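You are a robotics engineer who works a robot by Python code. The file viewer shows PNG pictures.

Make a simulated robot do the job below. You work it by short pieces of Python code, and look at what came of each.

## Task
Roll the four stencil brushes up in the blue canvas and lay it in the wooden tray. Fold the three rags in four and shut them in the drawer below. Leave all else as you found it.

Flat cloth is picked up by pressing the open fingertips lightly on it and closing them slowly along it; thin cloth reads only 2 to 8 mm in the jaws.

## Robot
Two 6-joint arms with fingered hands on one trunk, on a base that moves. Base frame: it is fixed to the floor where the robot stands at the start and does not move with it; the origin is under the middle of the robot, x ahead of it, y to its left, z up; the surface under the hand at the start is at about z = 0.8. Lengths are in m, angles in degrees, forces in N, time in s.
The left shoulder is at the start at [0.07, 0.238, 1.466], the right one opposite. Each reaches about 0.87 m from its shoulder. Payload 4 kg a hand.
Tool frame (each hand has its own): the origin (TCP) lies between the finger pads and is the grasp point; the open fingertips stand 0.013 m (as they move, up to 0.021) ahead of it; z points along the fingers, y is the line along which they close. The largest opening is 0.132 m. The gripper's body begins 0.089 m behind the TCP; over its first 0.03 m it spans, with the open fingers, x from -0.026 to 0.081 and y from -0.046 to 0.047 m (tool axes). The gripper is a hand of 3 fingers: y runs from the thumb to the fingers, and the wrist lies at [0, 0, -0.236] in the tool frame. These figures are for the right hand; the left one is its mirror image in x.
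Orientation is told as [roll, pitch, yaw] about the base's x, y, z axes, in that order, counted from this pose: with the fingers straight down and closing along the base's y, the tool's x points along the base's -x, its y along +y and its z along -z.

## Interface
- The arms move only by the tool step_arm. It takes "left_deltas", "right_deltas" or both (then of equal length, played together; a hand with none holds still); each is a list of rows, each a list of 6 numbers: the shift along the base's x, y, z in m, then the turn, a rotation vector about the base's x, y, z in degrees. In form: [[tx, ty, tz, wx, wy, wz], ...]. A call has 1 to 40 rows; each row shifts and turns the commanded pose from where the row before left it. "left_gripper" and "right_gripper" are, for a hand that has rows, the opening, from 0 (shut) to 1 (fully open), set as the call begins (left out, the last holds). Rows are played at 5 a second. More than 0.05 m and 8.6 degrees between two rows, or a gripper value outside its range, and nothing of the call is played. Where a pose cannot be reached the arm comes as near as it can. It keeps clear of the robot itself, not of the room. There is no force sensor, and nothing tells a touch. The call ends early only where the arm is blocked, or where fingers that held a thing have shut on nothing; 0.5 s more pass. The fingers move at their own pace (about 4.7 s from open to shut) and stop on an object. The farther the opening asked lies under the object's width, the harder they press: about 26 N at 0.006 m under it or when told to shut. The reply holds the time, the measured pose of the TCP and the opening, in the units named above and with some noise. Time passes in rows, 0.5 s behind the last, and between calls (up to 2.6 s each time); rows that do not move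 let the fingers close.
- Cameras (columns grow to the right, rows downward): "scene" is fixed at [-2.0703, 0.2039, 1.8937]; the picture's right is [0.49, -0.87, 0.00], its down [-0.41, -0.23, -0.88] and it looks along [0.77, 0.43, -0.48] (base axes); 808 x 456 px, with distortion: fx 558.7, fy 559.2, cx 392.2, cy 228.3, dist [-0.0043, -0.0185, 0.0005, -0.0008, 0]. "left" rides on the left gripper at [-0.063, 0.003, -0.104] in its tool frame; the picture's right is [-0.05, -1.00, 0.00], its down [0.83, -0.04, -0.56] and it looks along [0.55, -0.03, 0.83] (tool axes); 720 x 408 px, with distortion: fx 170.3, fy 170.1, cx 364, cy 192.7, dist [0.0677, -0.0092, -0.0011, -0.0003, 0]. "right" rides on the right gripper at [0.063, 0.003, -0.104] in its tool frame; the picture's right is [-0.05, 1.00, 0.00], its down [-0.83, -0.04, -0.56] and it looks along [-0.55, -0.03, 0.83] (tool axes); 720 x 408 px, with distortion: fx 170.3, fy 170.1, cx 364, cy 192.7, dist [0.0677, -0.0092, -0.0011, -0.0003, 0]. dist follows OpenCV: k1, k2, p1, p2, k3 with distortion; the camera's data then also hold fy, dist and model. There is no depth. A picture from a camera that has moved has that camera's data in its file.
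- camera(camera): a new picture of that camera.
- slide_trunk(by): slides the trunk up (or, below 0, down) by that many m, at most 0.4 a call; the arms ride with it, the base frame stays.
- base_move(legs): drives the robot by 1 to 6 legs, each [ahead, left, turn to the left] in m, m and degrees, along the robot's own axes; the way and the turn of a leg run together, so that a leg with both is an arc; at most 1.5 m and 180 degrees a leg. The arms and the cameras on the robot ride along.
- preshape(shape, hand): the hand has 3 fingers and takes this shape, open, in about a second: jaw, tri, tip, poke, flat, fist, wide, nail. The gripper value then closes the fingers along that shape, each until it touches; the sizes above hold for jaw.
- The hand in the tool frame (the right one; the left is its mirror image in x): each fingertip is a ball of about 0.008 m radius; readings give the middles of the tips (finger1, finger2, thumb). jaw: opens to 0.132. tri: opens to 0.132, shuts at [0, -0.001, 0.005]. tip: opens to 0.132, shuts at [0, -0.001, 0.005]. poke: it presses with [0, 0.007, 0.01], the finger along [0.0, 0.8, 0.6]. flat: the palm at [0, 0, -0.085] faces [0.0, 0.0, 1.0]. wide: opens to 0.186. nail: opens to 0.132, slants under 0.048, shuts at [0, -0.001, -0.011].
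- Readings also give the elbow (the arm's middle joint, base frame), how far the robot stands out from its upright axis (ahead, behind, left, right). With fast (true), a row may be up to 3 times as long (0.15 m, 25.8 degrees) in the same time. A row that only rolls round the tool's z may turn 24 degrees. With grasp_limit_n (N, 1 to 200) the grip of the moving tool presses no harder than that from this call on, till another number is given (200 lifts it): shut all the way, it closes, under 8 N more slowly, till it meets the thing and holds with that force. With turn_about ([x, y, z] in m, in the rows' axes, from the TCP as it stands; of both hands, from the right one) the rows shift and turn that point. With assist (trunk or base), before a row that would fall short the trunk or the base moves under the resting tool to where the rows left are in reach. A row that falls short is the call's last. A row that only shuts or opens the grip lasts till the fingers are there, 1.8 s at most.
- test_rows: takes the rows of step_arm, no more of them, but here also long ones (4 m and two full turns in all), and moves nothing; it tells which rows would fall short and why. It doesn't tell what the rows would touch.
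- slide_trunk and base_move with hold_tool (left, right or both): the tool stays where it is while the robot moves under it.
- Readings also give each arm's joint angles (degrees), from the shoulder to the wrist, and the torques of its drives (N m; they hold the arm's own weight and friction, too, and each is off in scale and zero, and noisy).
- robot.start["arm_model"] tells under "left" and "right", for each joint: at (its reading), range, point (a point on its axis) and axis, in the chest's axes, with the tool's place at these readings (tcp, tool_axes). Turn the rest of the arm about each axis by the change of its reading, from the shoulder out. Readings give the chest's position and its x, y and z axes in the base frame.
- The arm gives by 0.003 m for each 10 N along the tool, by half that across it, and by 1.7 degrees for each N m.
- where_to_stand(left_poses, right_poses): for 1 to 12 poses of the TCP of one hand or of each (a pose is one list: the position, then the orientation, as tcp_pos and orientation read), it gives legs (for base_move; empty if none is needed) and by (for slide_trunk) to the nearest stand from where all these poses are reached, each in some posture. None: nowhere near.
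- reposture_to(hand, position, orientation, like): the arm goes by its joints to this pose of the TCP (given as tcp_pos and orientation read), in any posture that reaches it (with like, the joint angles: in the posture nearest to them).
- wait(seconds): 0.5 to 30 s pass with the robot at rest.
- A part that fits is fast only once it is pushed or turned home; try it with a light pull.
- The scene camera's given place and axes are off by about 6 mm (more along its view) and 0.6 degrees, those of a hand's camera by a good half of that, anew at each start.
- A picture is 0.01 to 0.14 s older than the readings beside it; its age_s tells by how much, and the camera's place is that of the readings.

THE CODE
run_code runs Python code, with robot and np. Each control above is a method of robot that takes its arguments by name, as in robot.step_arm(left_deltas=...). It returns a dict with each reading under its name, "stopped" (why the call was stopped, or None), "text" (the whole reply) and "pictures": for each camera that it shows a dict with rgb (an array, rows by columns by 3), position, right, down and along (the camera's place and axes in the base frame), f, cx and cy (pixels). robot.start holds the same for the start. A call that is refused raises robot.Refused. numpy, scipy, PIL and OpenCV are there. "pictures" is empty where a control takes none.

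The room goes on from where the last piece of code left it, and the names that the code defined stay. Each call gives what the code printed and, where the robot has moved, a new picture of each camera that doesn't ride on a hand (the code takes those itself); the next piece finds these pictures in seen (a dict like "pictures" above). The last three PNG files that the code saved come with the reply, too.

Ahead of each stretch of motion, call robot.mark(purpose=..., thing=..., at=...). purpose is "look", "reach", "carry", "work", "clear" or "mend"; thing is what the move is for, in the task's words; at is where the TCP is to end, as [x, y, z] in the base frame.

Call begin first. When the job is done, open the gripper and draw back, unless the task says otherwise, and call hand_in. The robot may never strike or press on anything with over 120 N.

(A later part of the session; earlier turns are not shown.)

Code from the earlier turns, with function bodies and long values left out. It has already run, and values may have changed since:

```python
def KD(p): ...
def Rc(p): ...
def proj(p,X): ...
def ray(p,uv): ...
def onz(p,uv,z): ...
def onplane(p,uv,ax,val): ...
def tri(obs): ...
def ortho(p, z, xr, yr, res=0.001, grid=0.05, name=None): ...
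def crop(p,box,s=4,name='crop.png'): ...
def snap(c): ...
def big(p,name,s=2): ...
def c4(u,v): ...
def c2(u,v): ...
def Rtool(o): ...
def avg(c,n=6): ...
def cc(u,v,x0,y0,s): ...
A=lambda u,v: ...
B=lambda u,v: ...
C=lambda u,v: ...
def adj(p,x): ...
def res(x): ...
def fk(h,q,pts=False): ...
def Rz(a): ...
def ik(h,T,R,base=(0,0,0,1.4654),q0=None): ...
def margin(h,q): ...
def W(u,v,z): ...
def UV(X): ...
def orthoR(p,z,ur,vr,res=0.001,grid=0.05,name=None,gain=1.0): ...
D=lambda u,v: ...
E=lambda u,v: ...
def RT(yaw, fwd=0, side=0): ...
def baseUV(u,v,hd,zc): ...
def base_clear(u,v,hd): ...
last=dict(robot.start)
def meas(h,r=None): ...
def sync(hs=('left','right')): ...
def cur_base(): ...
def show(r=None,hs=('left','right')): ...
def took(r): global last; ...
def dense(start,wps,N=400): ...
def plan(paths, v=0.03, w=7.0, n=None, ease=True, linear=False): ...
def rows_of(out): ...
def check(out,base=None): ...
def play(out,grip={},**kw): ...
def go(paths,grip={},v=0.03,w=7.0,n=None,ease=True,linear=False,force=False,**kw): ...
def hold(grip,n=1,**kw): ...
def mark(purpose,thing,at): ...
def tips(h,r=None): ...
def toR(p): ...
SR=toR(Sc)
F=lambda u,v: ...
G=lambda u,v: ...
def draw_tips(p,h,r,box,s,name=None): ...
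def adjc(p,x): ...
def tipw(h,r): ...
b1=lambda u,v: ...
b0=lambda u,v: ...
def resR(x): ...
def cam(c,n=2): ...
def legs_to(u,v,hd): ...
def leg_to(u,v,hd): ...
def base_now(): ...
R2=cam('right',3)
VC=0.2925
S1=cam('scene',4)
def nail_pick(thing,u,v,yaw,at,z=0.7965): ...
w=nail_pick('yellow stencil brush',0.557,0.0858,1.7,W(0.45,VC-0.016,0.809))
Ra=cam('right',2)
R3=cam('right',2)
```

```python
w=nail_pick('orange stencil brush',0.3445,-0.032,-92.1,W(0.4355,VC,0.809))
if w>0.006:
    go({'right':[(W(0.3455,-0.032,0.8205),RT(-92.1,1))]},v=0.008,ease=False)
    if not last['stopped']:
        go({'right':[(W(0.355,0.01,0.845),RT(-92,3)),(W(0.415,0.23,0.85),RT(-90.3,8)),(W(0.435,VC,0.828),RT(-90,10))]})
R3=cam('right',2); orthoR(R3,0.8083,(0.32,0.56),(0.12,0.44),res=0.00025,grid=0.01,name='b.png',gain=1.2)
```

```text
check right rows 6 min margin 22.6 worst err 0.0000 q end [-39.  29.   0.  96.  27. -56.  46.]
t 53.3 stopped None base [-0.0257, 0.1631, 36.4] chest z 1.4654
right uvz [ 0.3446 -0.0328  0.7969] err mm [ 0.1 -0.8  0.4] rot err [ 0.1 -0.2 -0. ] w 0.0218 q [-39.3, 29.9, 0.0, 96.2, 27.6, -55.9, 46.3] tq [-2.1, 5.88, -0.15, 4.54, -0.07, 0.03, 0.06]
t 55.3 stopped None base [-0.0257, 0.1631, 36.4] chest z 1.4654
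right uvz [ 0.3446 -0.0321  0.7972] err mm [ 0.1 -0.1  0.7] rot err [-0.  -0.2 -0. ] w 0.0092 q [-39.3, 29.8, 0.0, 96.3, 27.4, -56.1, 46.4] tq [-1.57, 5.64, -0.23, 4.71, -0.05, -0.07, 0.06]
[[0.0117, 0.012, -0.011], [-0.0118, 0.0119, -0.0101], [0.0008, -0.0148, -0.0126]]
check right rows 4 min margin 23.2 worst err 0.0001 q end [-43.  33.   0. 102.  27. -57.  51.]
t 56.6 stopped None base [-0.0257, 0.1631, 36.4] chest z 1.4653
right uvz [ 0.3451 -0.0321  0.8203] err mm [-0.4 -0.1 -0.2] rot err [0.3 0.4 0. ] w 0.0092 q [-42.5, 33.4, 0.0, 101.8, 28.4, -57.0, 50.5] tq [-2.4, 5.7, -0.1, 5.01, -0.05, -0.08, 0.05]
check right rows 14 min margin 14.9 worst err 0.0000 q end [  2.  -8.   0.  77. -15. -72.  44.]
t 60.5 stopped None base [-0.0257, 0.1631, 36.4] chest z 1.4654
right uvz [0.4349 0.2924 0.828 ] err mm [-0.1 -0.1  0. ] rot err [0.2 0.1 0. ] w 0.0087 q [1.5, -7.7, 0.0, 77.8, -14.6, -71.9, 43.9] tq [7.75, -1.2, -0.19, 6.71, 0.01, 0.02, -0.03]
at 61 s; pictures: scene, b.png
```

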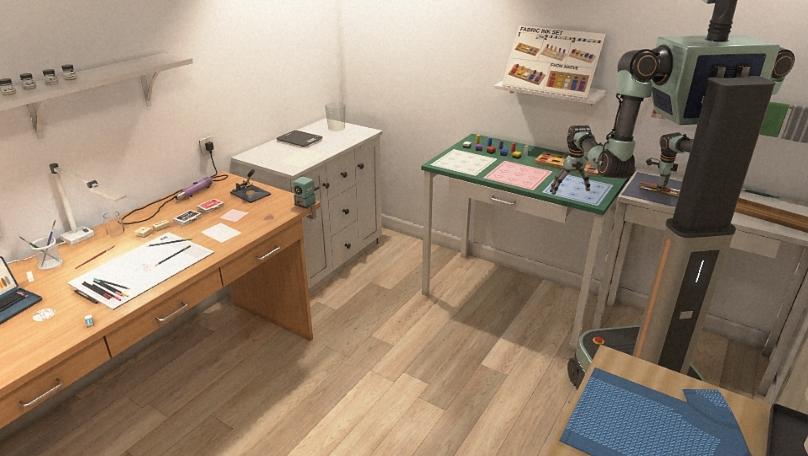

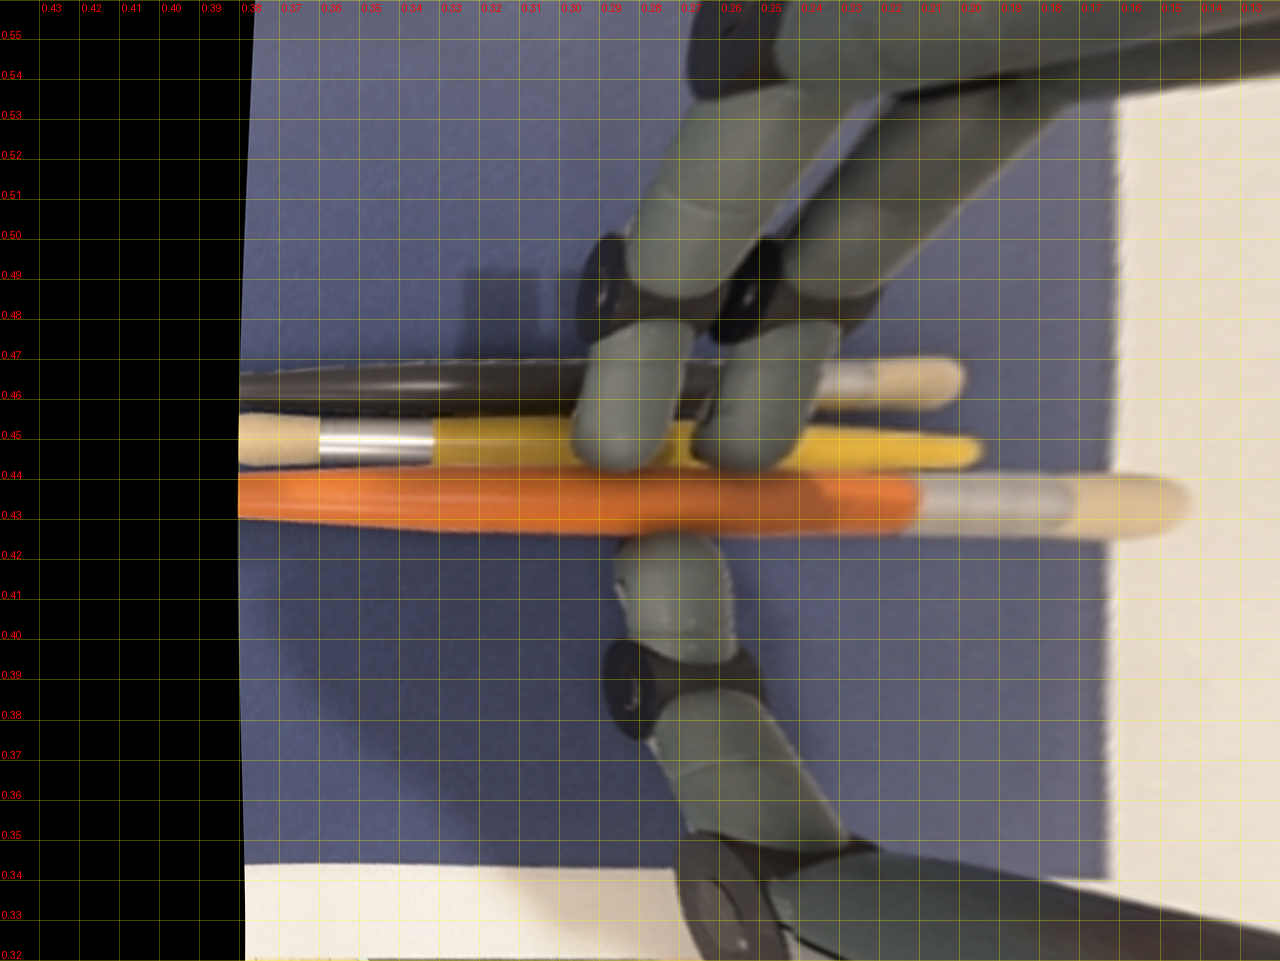

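```python
go({'right':[(W(0.4355,VC,0.8092),RT(-90,10))]},v=0.01)
hold({'right':0.021},n=2)
Ra=cam('right',2); orthoR(Ra,0.8083,(0.38,0.52),(0.16,0.38),res=0.0002,grid=0.01,name='c.png',gain=1.2)
H=lambda u,v: cc(u,v,640,60,10)
a=onplane(SR,H(192,205),0,0.703); print(a, onz(SR,H(143,243),a[2]))
S1=cam('scene',6); crop(S1,(740,85,808,160),12,'a.png')
for uu in (0.62,0.64,0.66): print(uu,onplane(SR,H(112,572),0,uu),onplane(SR,H(737,672),0,uu))
```

```text
check right rows 2 min margin 15.2 worst err 0.0000 q end [  3.  -8.   0.  72. -15. -68.  45.]
t 61.5 stopped None base [-0.0257, 0.1631, 36.4] chest z 1.4654
right uvz [0.4352 0.2925 0.8096] err mm [-0.3 -0.   0.4] rot err [0.2 0.1 0. ] w 0.0087 q [2.7, -7.2, 0.0, 73.0, -14.5, -68.4, 44.9] tq [7.98, -2.13, -0.2, 6.62, -0.03, 0.09, -0.01]
t 62.8 stopped None base [-0.0257, 0.1631, 36.4] chest z 1.4654
right uvz [0.435  0.2925 0.8096] err mm [-0.5  0.   0.4] rot err [0.2 0.1 0. ] w 0.021 q [2.6, -7.2, 0.0, 73.0, -14.5, -68.4, 44.9] tq [8.33, -1.55, -0.06, 6.27, -0.05, 0.12, 0.02]
[0.703  0.4354 1.2283] [0.6222 0.4406 1.2283]
0.62 [0.62   0.4228 1.0809] [0.62   0.1647 1.0826]
0.64 [0.64   0.4256 1.0749] [0.64   0.1656 1.0766]
0.66 [0.66   0.4284 1.0689] [0.66   0.1664 1.0706]
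at 63 s; pictures: scene, c.png, a.png
```

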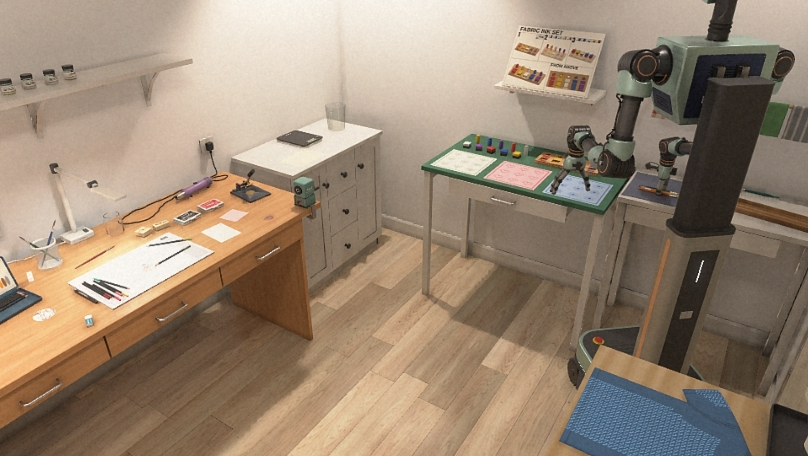

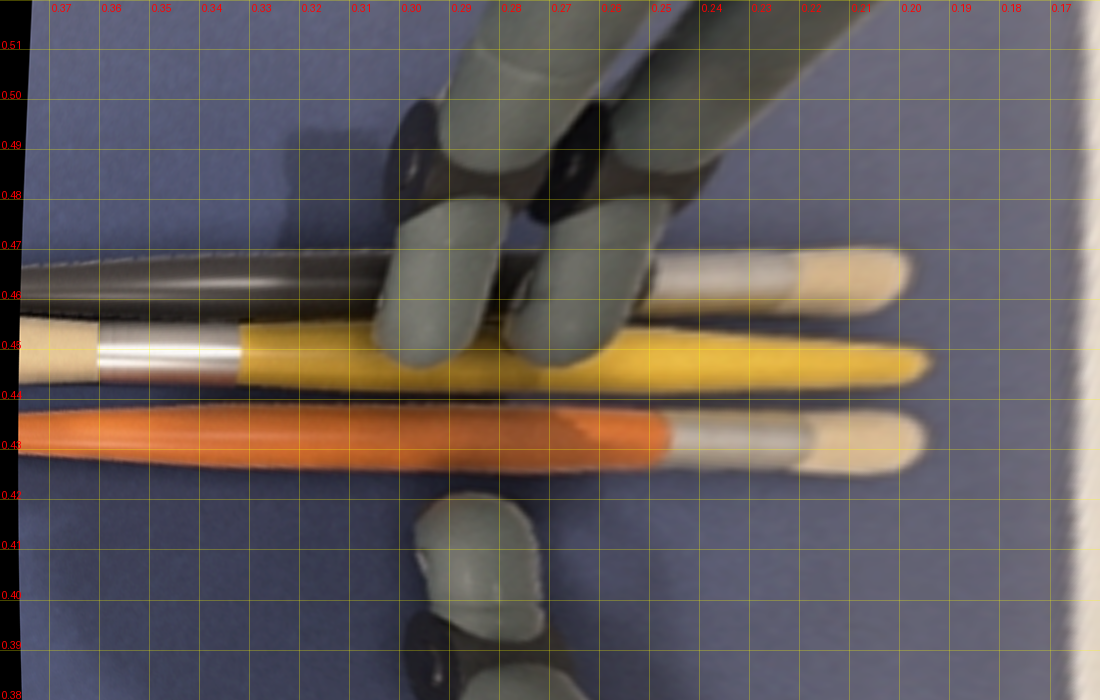

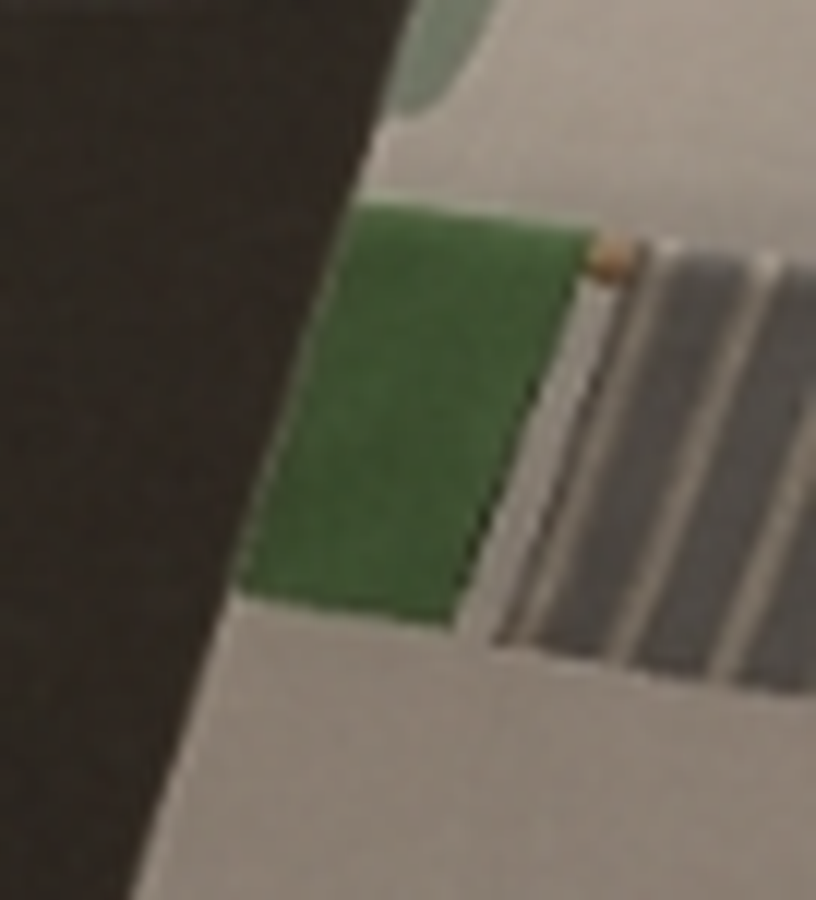

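```python
mark('reach','teal stencil brush',W(0.6165,-0.072,0.8145))
out=plan({'right':[(W(0.436,VC-0.005,0.838),RT(-90,10)),(W(0.50,0.15,0.875),RT(-90.5,11)),(W(0.585,-0.05,0.865),RT(-91.5,12)),(W(0.605,-0.072,0.845),RT(-91.9,12))]},v=0.028)
check(out)
k=3
play({'right':out['right'][:k]},grip={'right':0.026},grasp_limit_n=20)
play({'right':out['right'][k:]},grip={'right':0.132}); show(hs=['right']); print(last['right_fingertips']); print(tips('right'))
R3=cam('right',2); big(R3,'a.png'); orthoR(R3,0.8063,(0.48,0.74),(-0.22,0.04),res=0.00025,grid=0.01,name='b.png',gain=1.3)
S1=cam('scene',6); crop(S1,(730,85,808,215),8,'c.png')
```

```text
check right rows 18 min margin 15.2 worst err 0.0000 q end [-14.  45.   0.  70.  44. -52.  30.]
t 67.4 stopped None base [-0.0257, 0.1631, 36.4] chest z 1.4655
right uvz [ 0.6047 -0.0716  0.8467] err mm [-0.3  0.4  1.7] rot err [0.3 0.7 0.2] w 0.1319 q [-13.4, 45.5, 0.0, 69.2, 46.0, -52.2, 28.6] tq [3.24, 11.68, -0.19, 1.79, -0.45, 0.1, -0.11]
[[0.0118, 0.0739, 0.0052], [-0.0117, 0.0735, 0.0047], [0.0, -0.0768, 0.0031]]
[[ 0.6785 -0.0621  0.8562]
 [ 0.6773 -0.0855  0.8563]
 [ 0.53   -0.0691  0.8286]]
at 67 s; pictures: scene, a.png, b.png, c.png
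```

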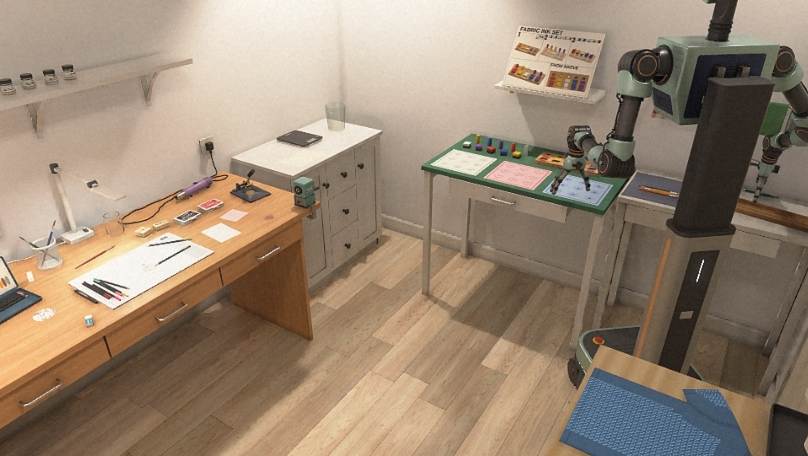

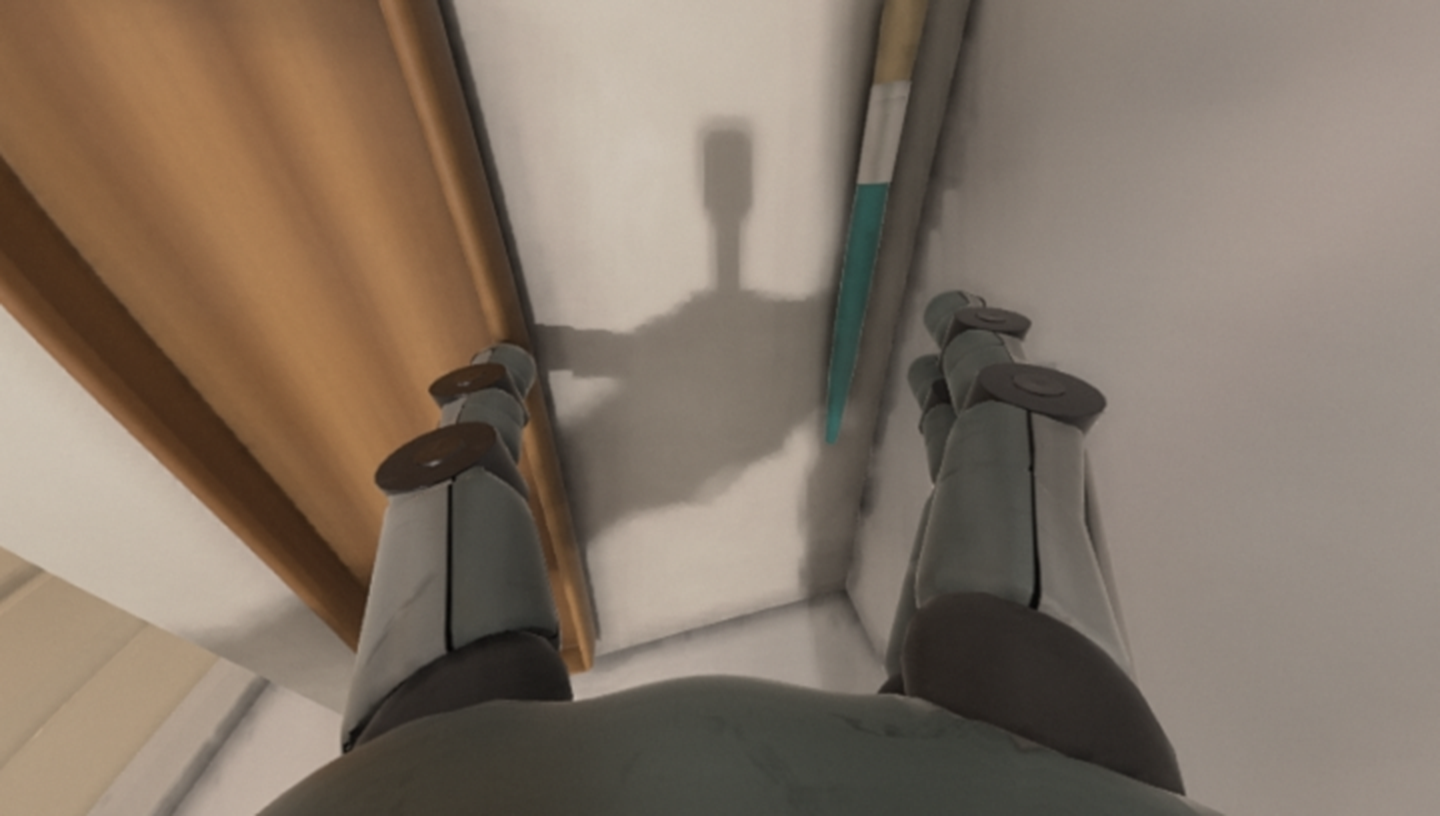

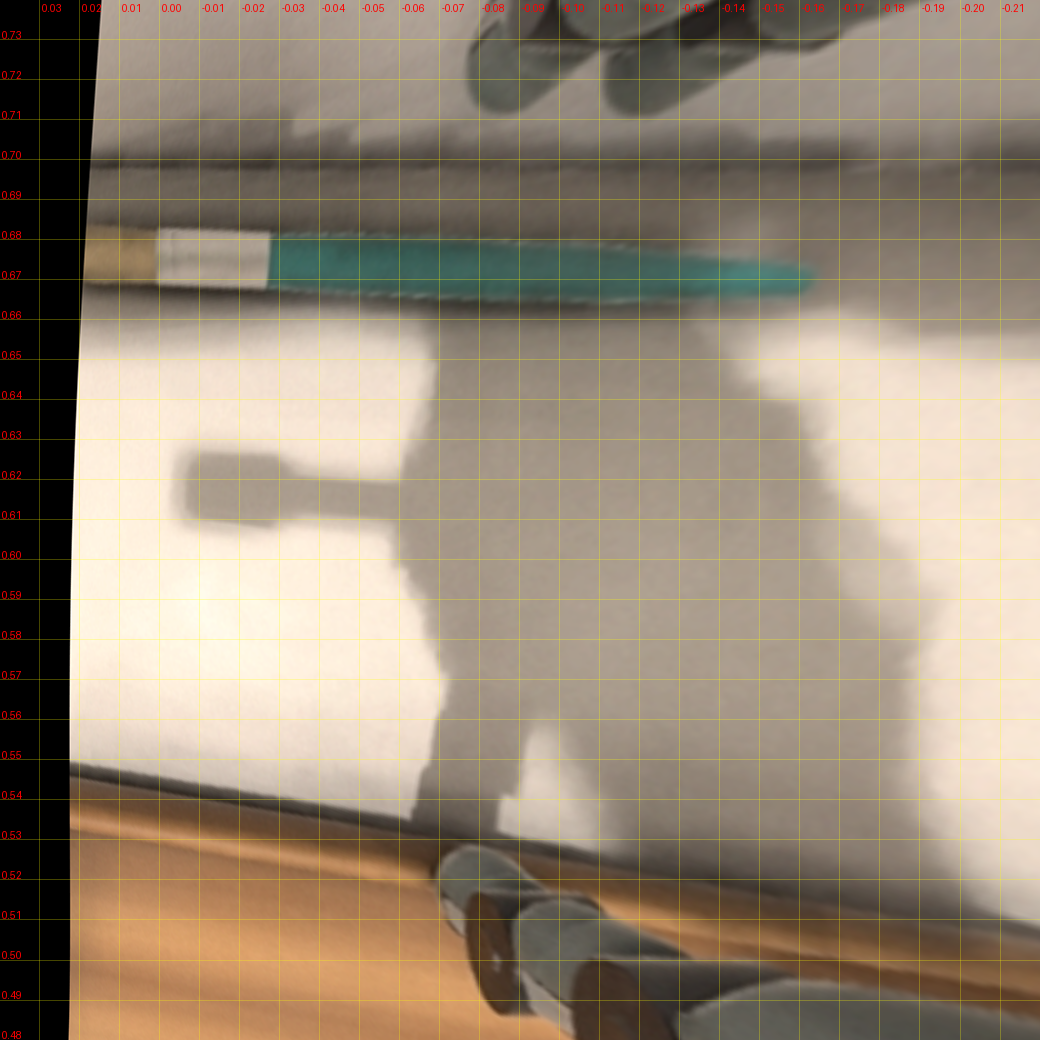

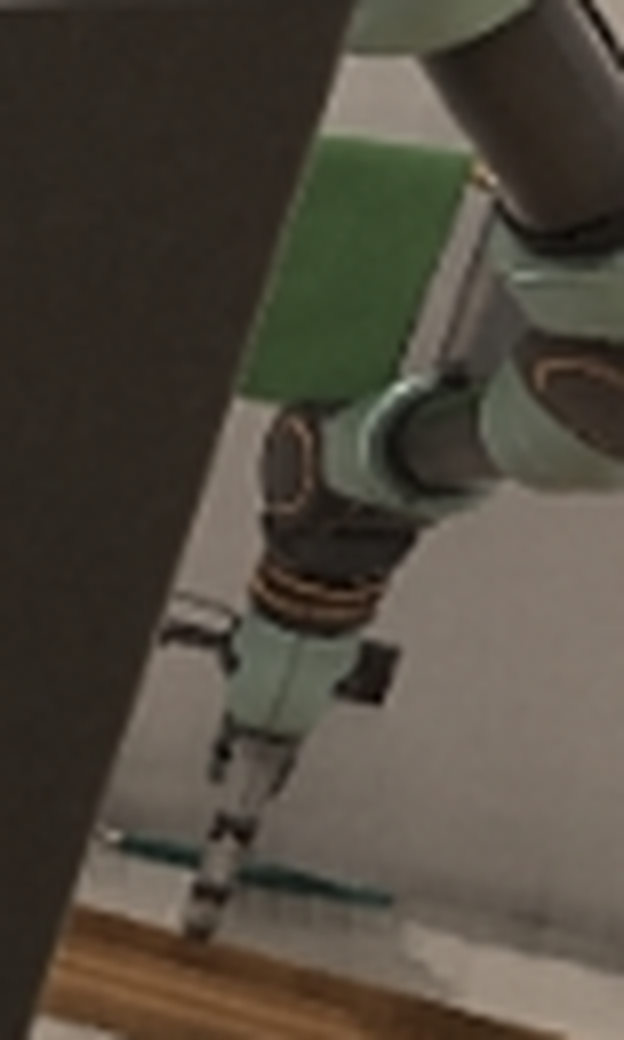

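```python
go({'right':[(W(0.614,-0.075,0.843),RT(-91.9,10.5)),(W(0.6148,-0.078,0.824),RT(-91.9,6)),(W(0.6148,-0.078,0.8137),RT(-91.9,0.6))]},v=0.008,w=2.0)
print(last['right_fingertips']); print(tips('right'))
R3=cam('right',2); big(R3,'a.png')
S1=cam('scene',6); crop(S1,(730,85,808,215),8,'c.png')
```

```text
check right rows 9 min margin 40.8 worst err 0.0000 q end [  6.  40.   0.  43.  47. -60.  10.]
t 69.7 stopped None base [-0.0257, 0.1631, 36.4] chest z 1.4655
right uvz [ 0.6158 -0.0761  0.8271] err mm [ 1.   1.9 13.4] rot err [ 0.5  2.9 -0.3] w 0.1319 q [9.6, 40.3, 0.0, 39.7, 47.4, -64.1, 7.7] tq [-0.53, 4.2, -0.13, -1.02, -0.54, 1.12, -0.14]
[[0.0118, 0.0739, 0.0052], [-0.0117, 0.0735, 0.0047], [-0.0004, -0.0775, 0.0038]]
[[ 0.6899 -0.0671  0.819 ]
 [ 0.6886 -0.0906  0.8194]
 [ 0.5383 -0.0736  0.8264]]
at 70 s; pictures: scene, a.png, c.png
```

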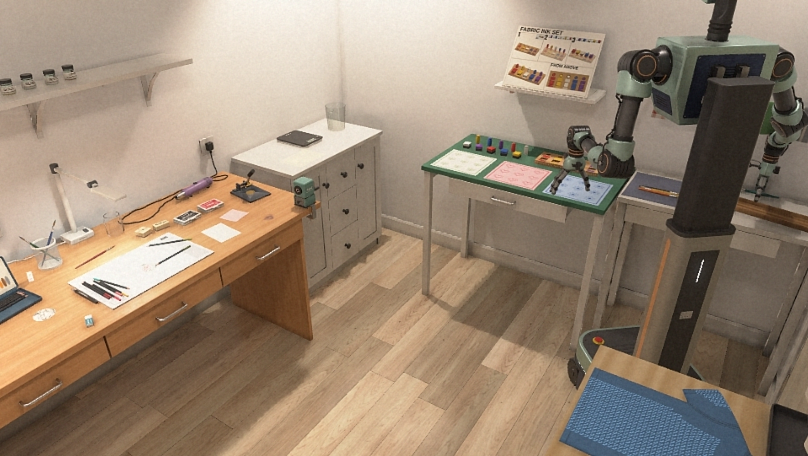

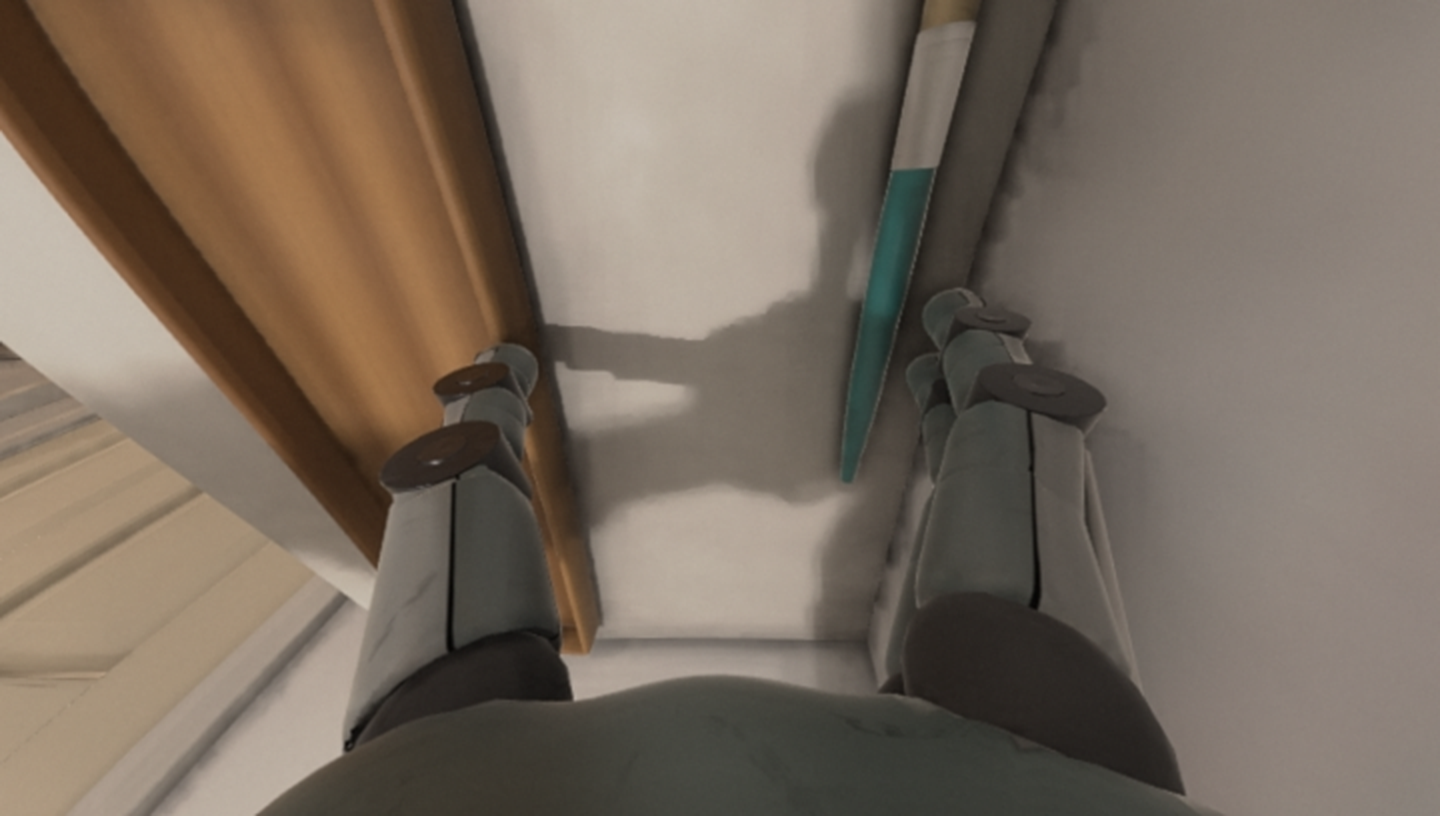

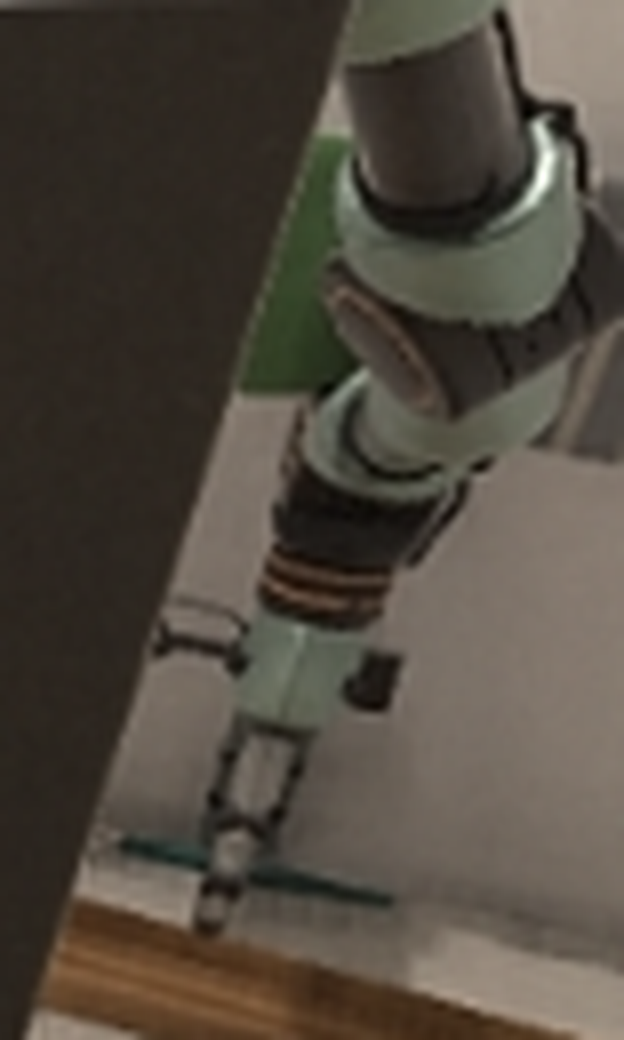

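```python
orthoR(R3,0.80,(0.40,0.74),(-0.36,0.04),res=0.0003,grid=0.01,name='a.png',gain=1.3)
orthoR(R3,0.82,(0.40,0.74),(-0.36,0.04),res=0.0003,grid=0.01,name='b.png',gain=1.3)
orthoR(R2,0.80,(0.40,0.74),(-0.36,0.04),res=0.0003,grid=0.01,name='c.png',gain=1.3)
```

```text
at 70 s; pictures: a.png, b.png, c.png
```

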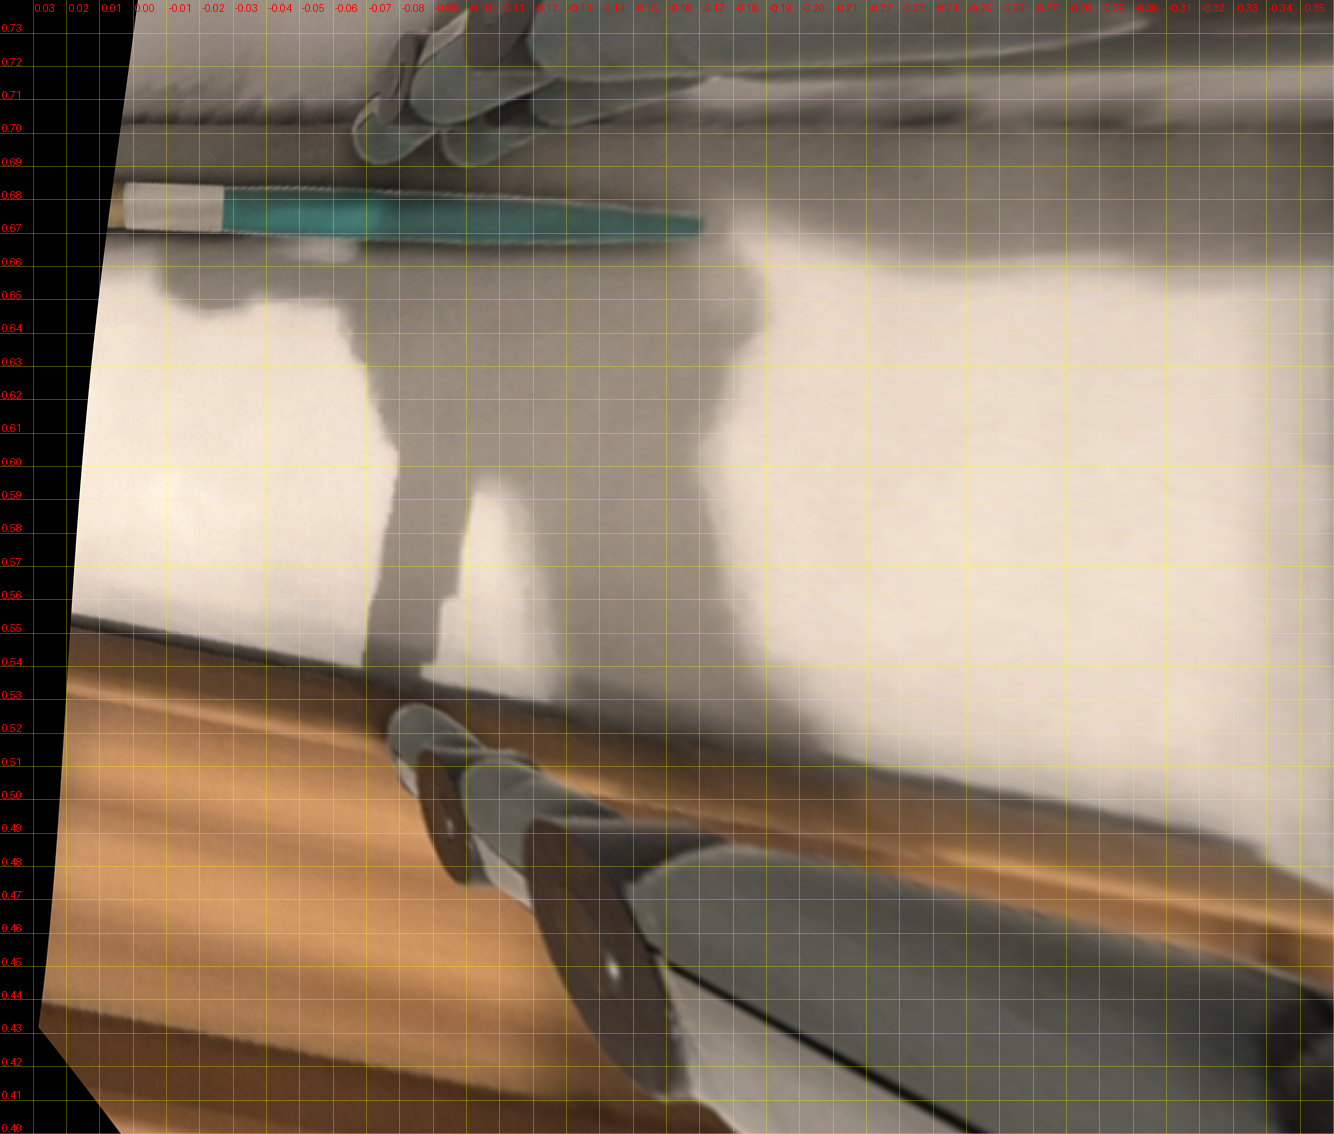

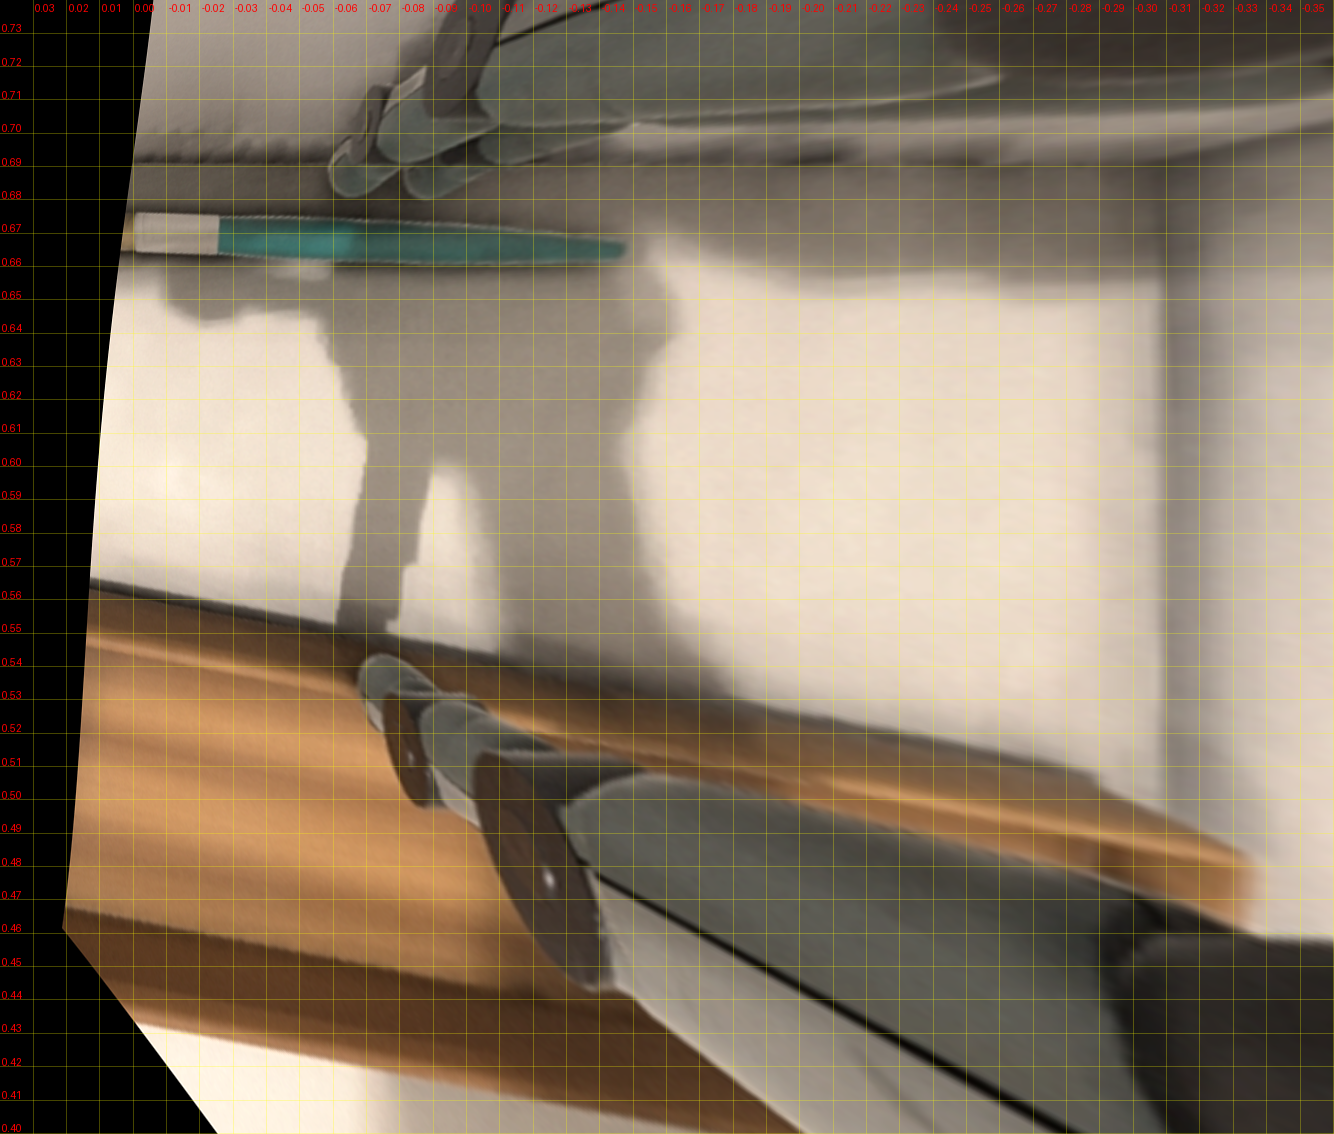

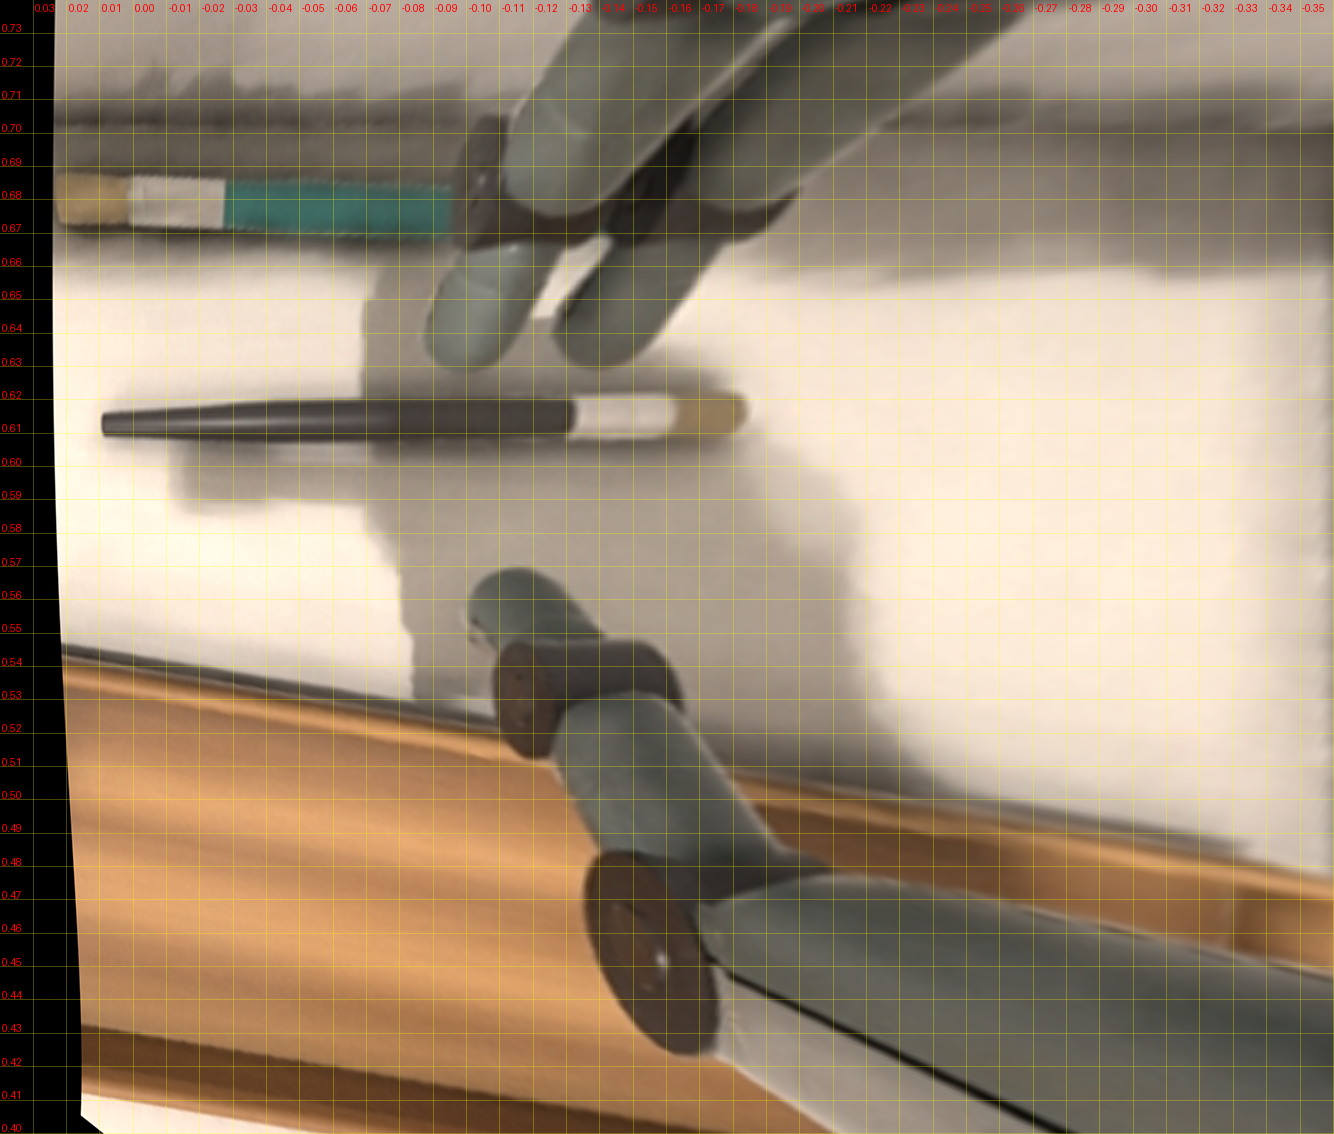

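```python
mark('mend','wooden tray',W(0.605,-0.076,0.834))
go({'right':[(W(0.6135,-0.077,0.828),RT(-91.9,2.5)),(W(0.6045,-0.076,0.834),RT(-91.9,5)),(W(0.605,-0.076,0.845),RT(-91.9,6))]},v=0.006,w=2.0,linear=True)
print(last['right_fingertips']); print(tips('right'))
R3=cam('right',2); orthoR(R3,0.80,(0.40,0.74),(-0.36,0.04),res=0.0003,grid=0.01,name='a.png',gain=1.3)
S1=cam('scene',6); crop(S1,(730,85,808,215),8,'c.png')
```

```text
check right rows 9 min margin 42.0 worst err 0.0000 q end [ -9.  45.   0.  64.  49. -58.  24.]
t 72.7 stopped None base [-0.0257, 0.1631, 36.4] chest z 1.4654
right uvz [ 0.6036 -0.0762  0.8455] err mm [-1.4 -0.2  0.5] rot err [ 0.2 -0.  -0.1] w 0.1319 q [-9.1, 45.2, 0.0, 64.5, 49.0, -58.0, 23.8] tq [4.61, 13.43, -0.16, 3.56, 0.09, 0.11, 0.02]
[[0.0118, 0.0739, 0.0052], [-0.0117, 0.0735, 0.0047], [0.0006, -0.0748, 0.0045]]
[[ 0.678  -0.067   0.8481]
 [ 0.6767 -0.0904  0.8484]
 [ 0.5298 -0.0729  0.8332]]
at 73 s; pictures: scene, a.png, c.png
```

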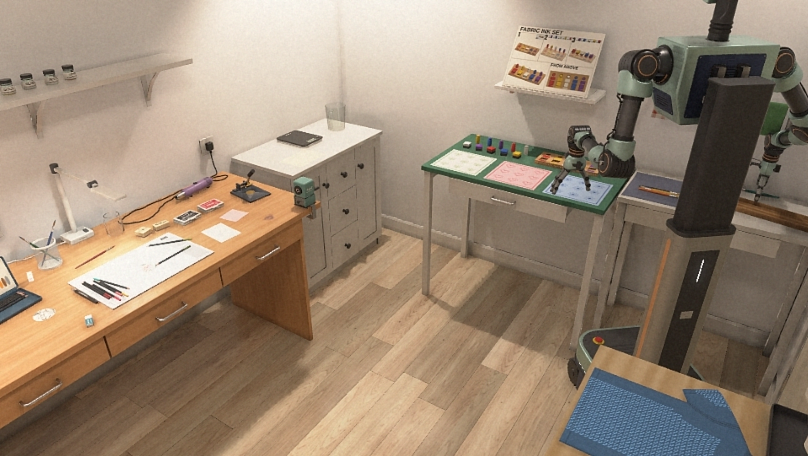

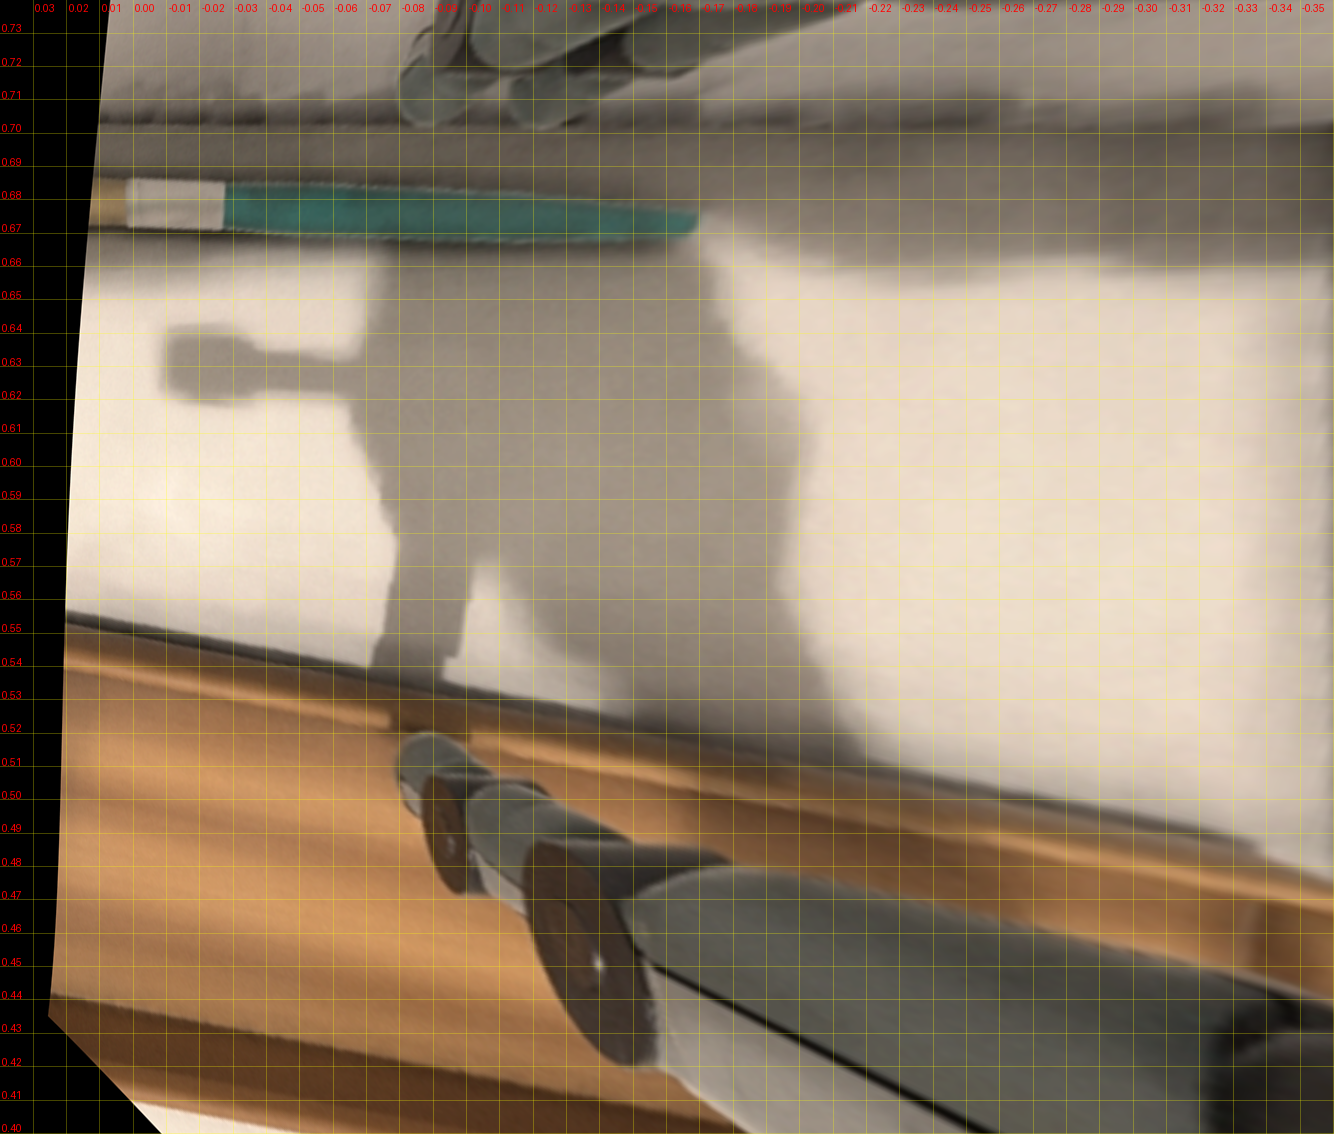

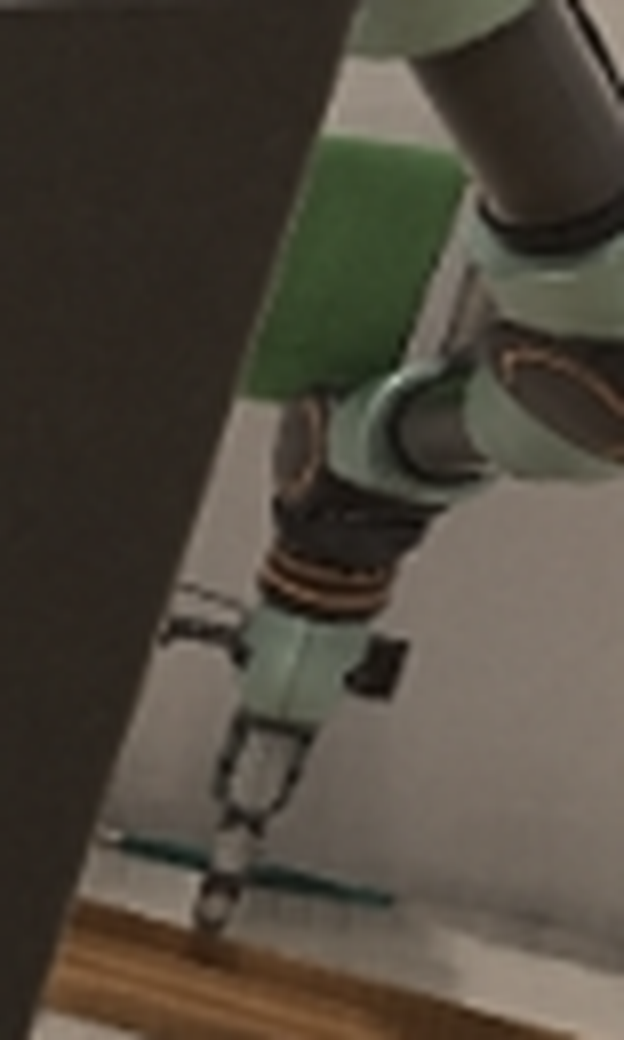

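```python
mark('reach','teal stencil brush',W(0.620,-0.076,0.8135))
go({'right':[(W(0.6195,-0.076,0.845),RT(-91.9,7)),(W(0.620,-0.076,0.825),RT(-91.9,6)),(W(0.620,-0.076,0.8135),RT(-91.9,0.6))]},grip={'right':0.123},v=0.008,w=2.0,linear=True)
print(last['right_fingertips']); print(tips('right'))
R3=cam('right',2); big(R3,'a.png')
```

```text
check right rows 10 min margin 38.5 worst err 0.0001 q end [  8.  39.   0.  40.  46. -60.   9.]
t 75.0 stopped None base [-0.0257, 0.1631, 36.4] chest z 1.4654
right uvz [ 0.6192 -0.076   0.8138] err mm [-0.8  0.   0.3] rot err [ 0.1 -0.1 -0. ] w 0.1229 q [7.9, 39.4, 0.0, 40.8, 46.1, -59.8, 9.0] tq [7.16, 12.38, -0.25, 3.47, -0.04, -0.09, -0.01]
[[0.0123, 0.0683, 0.0055], [-0.0125, 0.0691, 0.005], [-0.0001, -0.0703, 0.0033]]
[[ 0.688  -0.0659  0.8092]
 [ 0.6879 -0.0908  0.8096]
 [ 0.549  -0.0737  0.8096]]
at 75 s; pictures: scene, a.png
```

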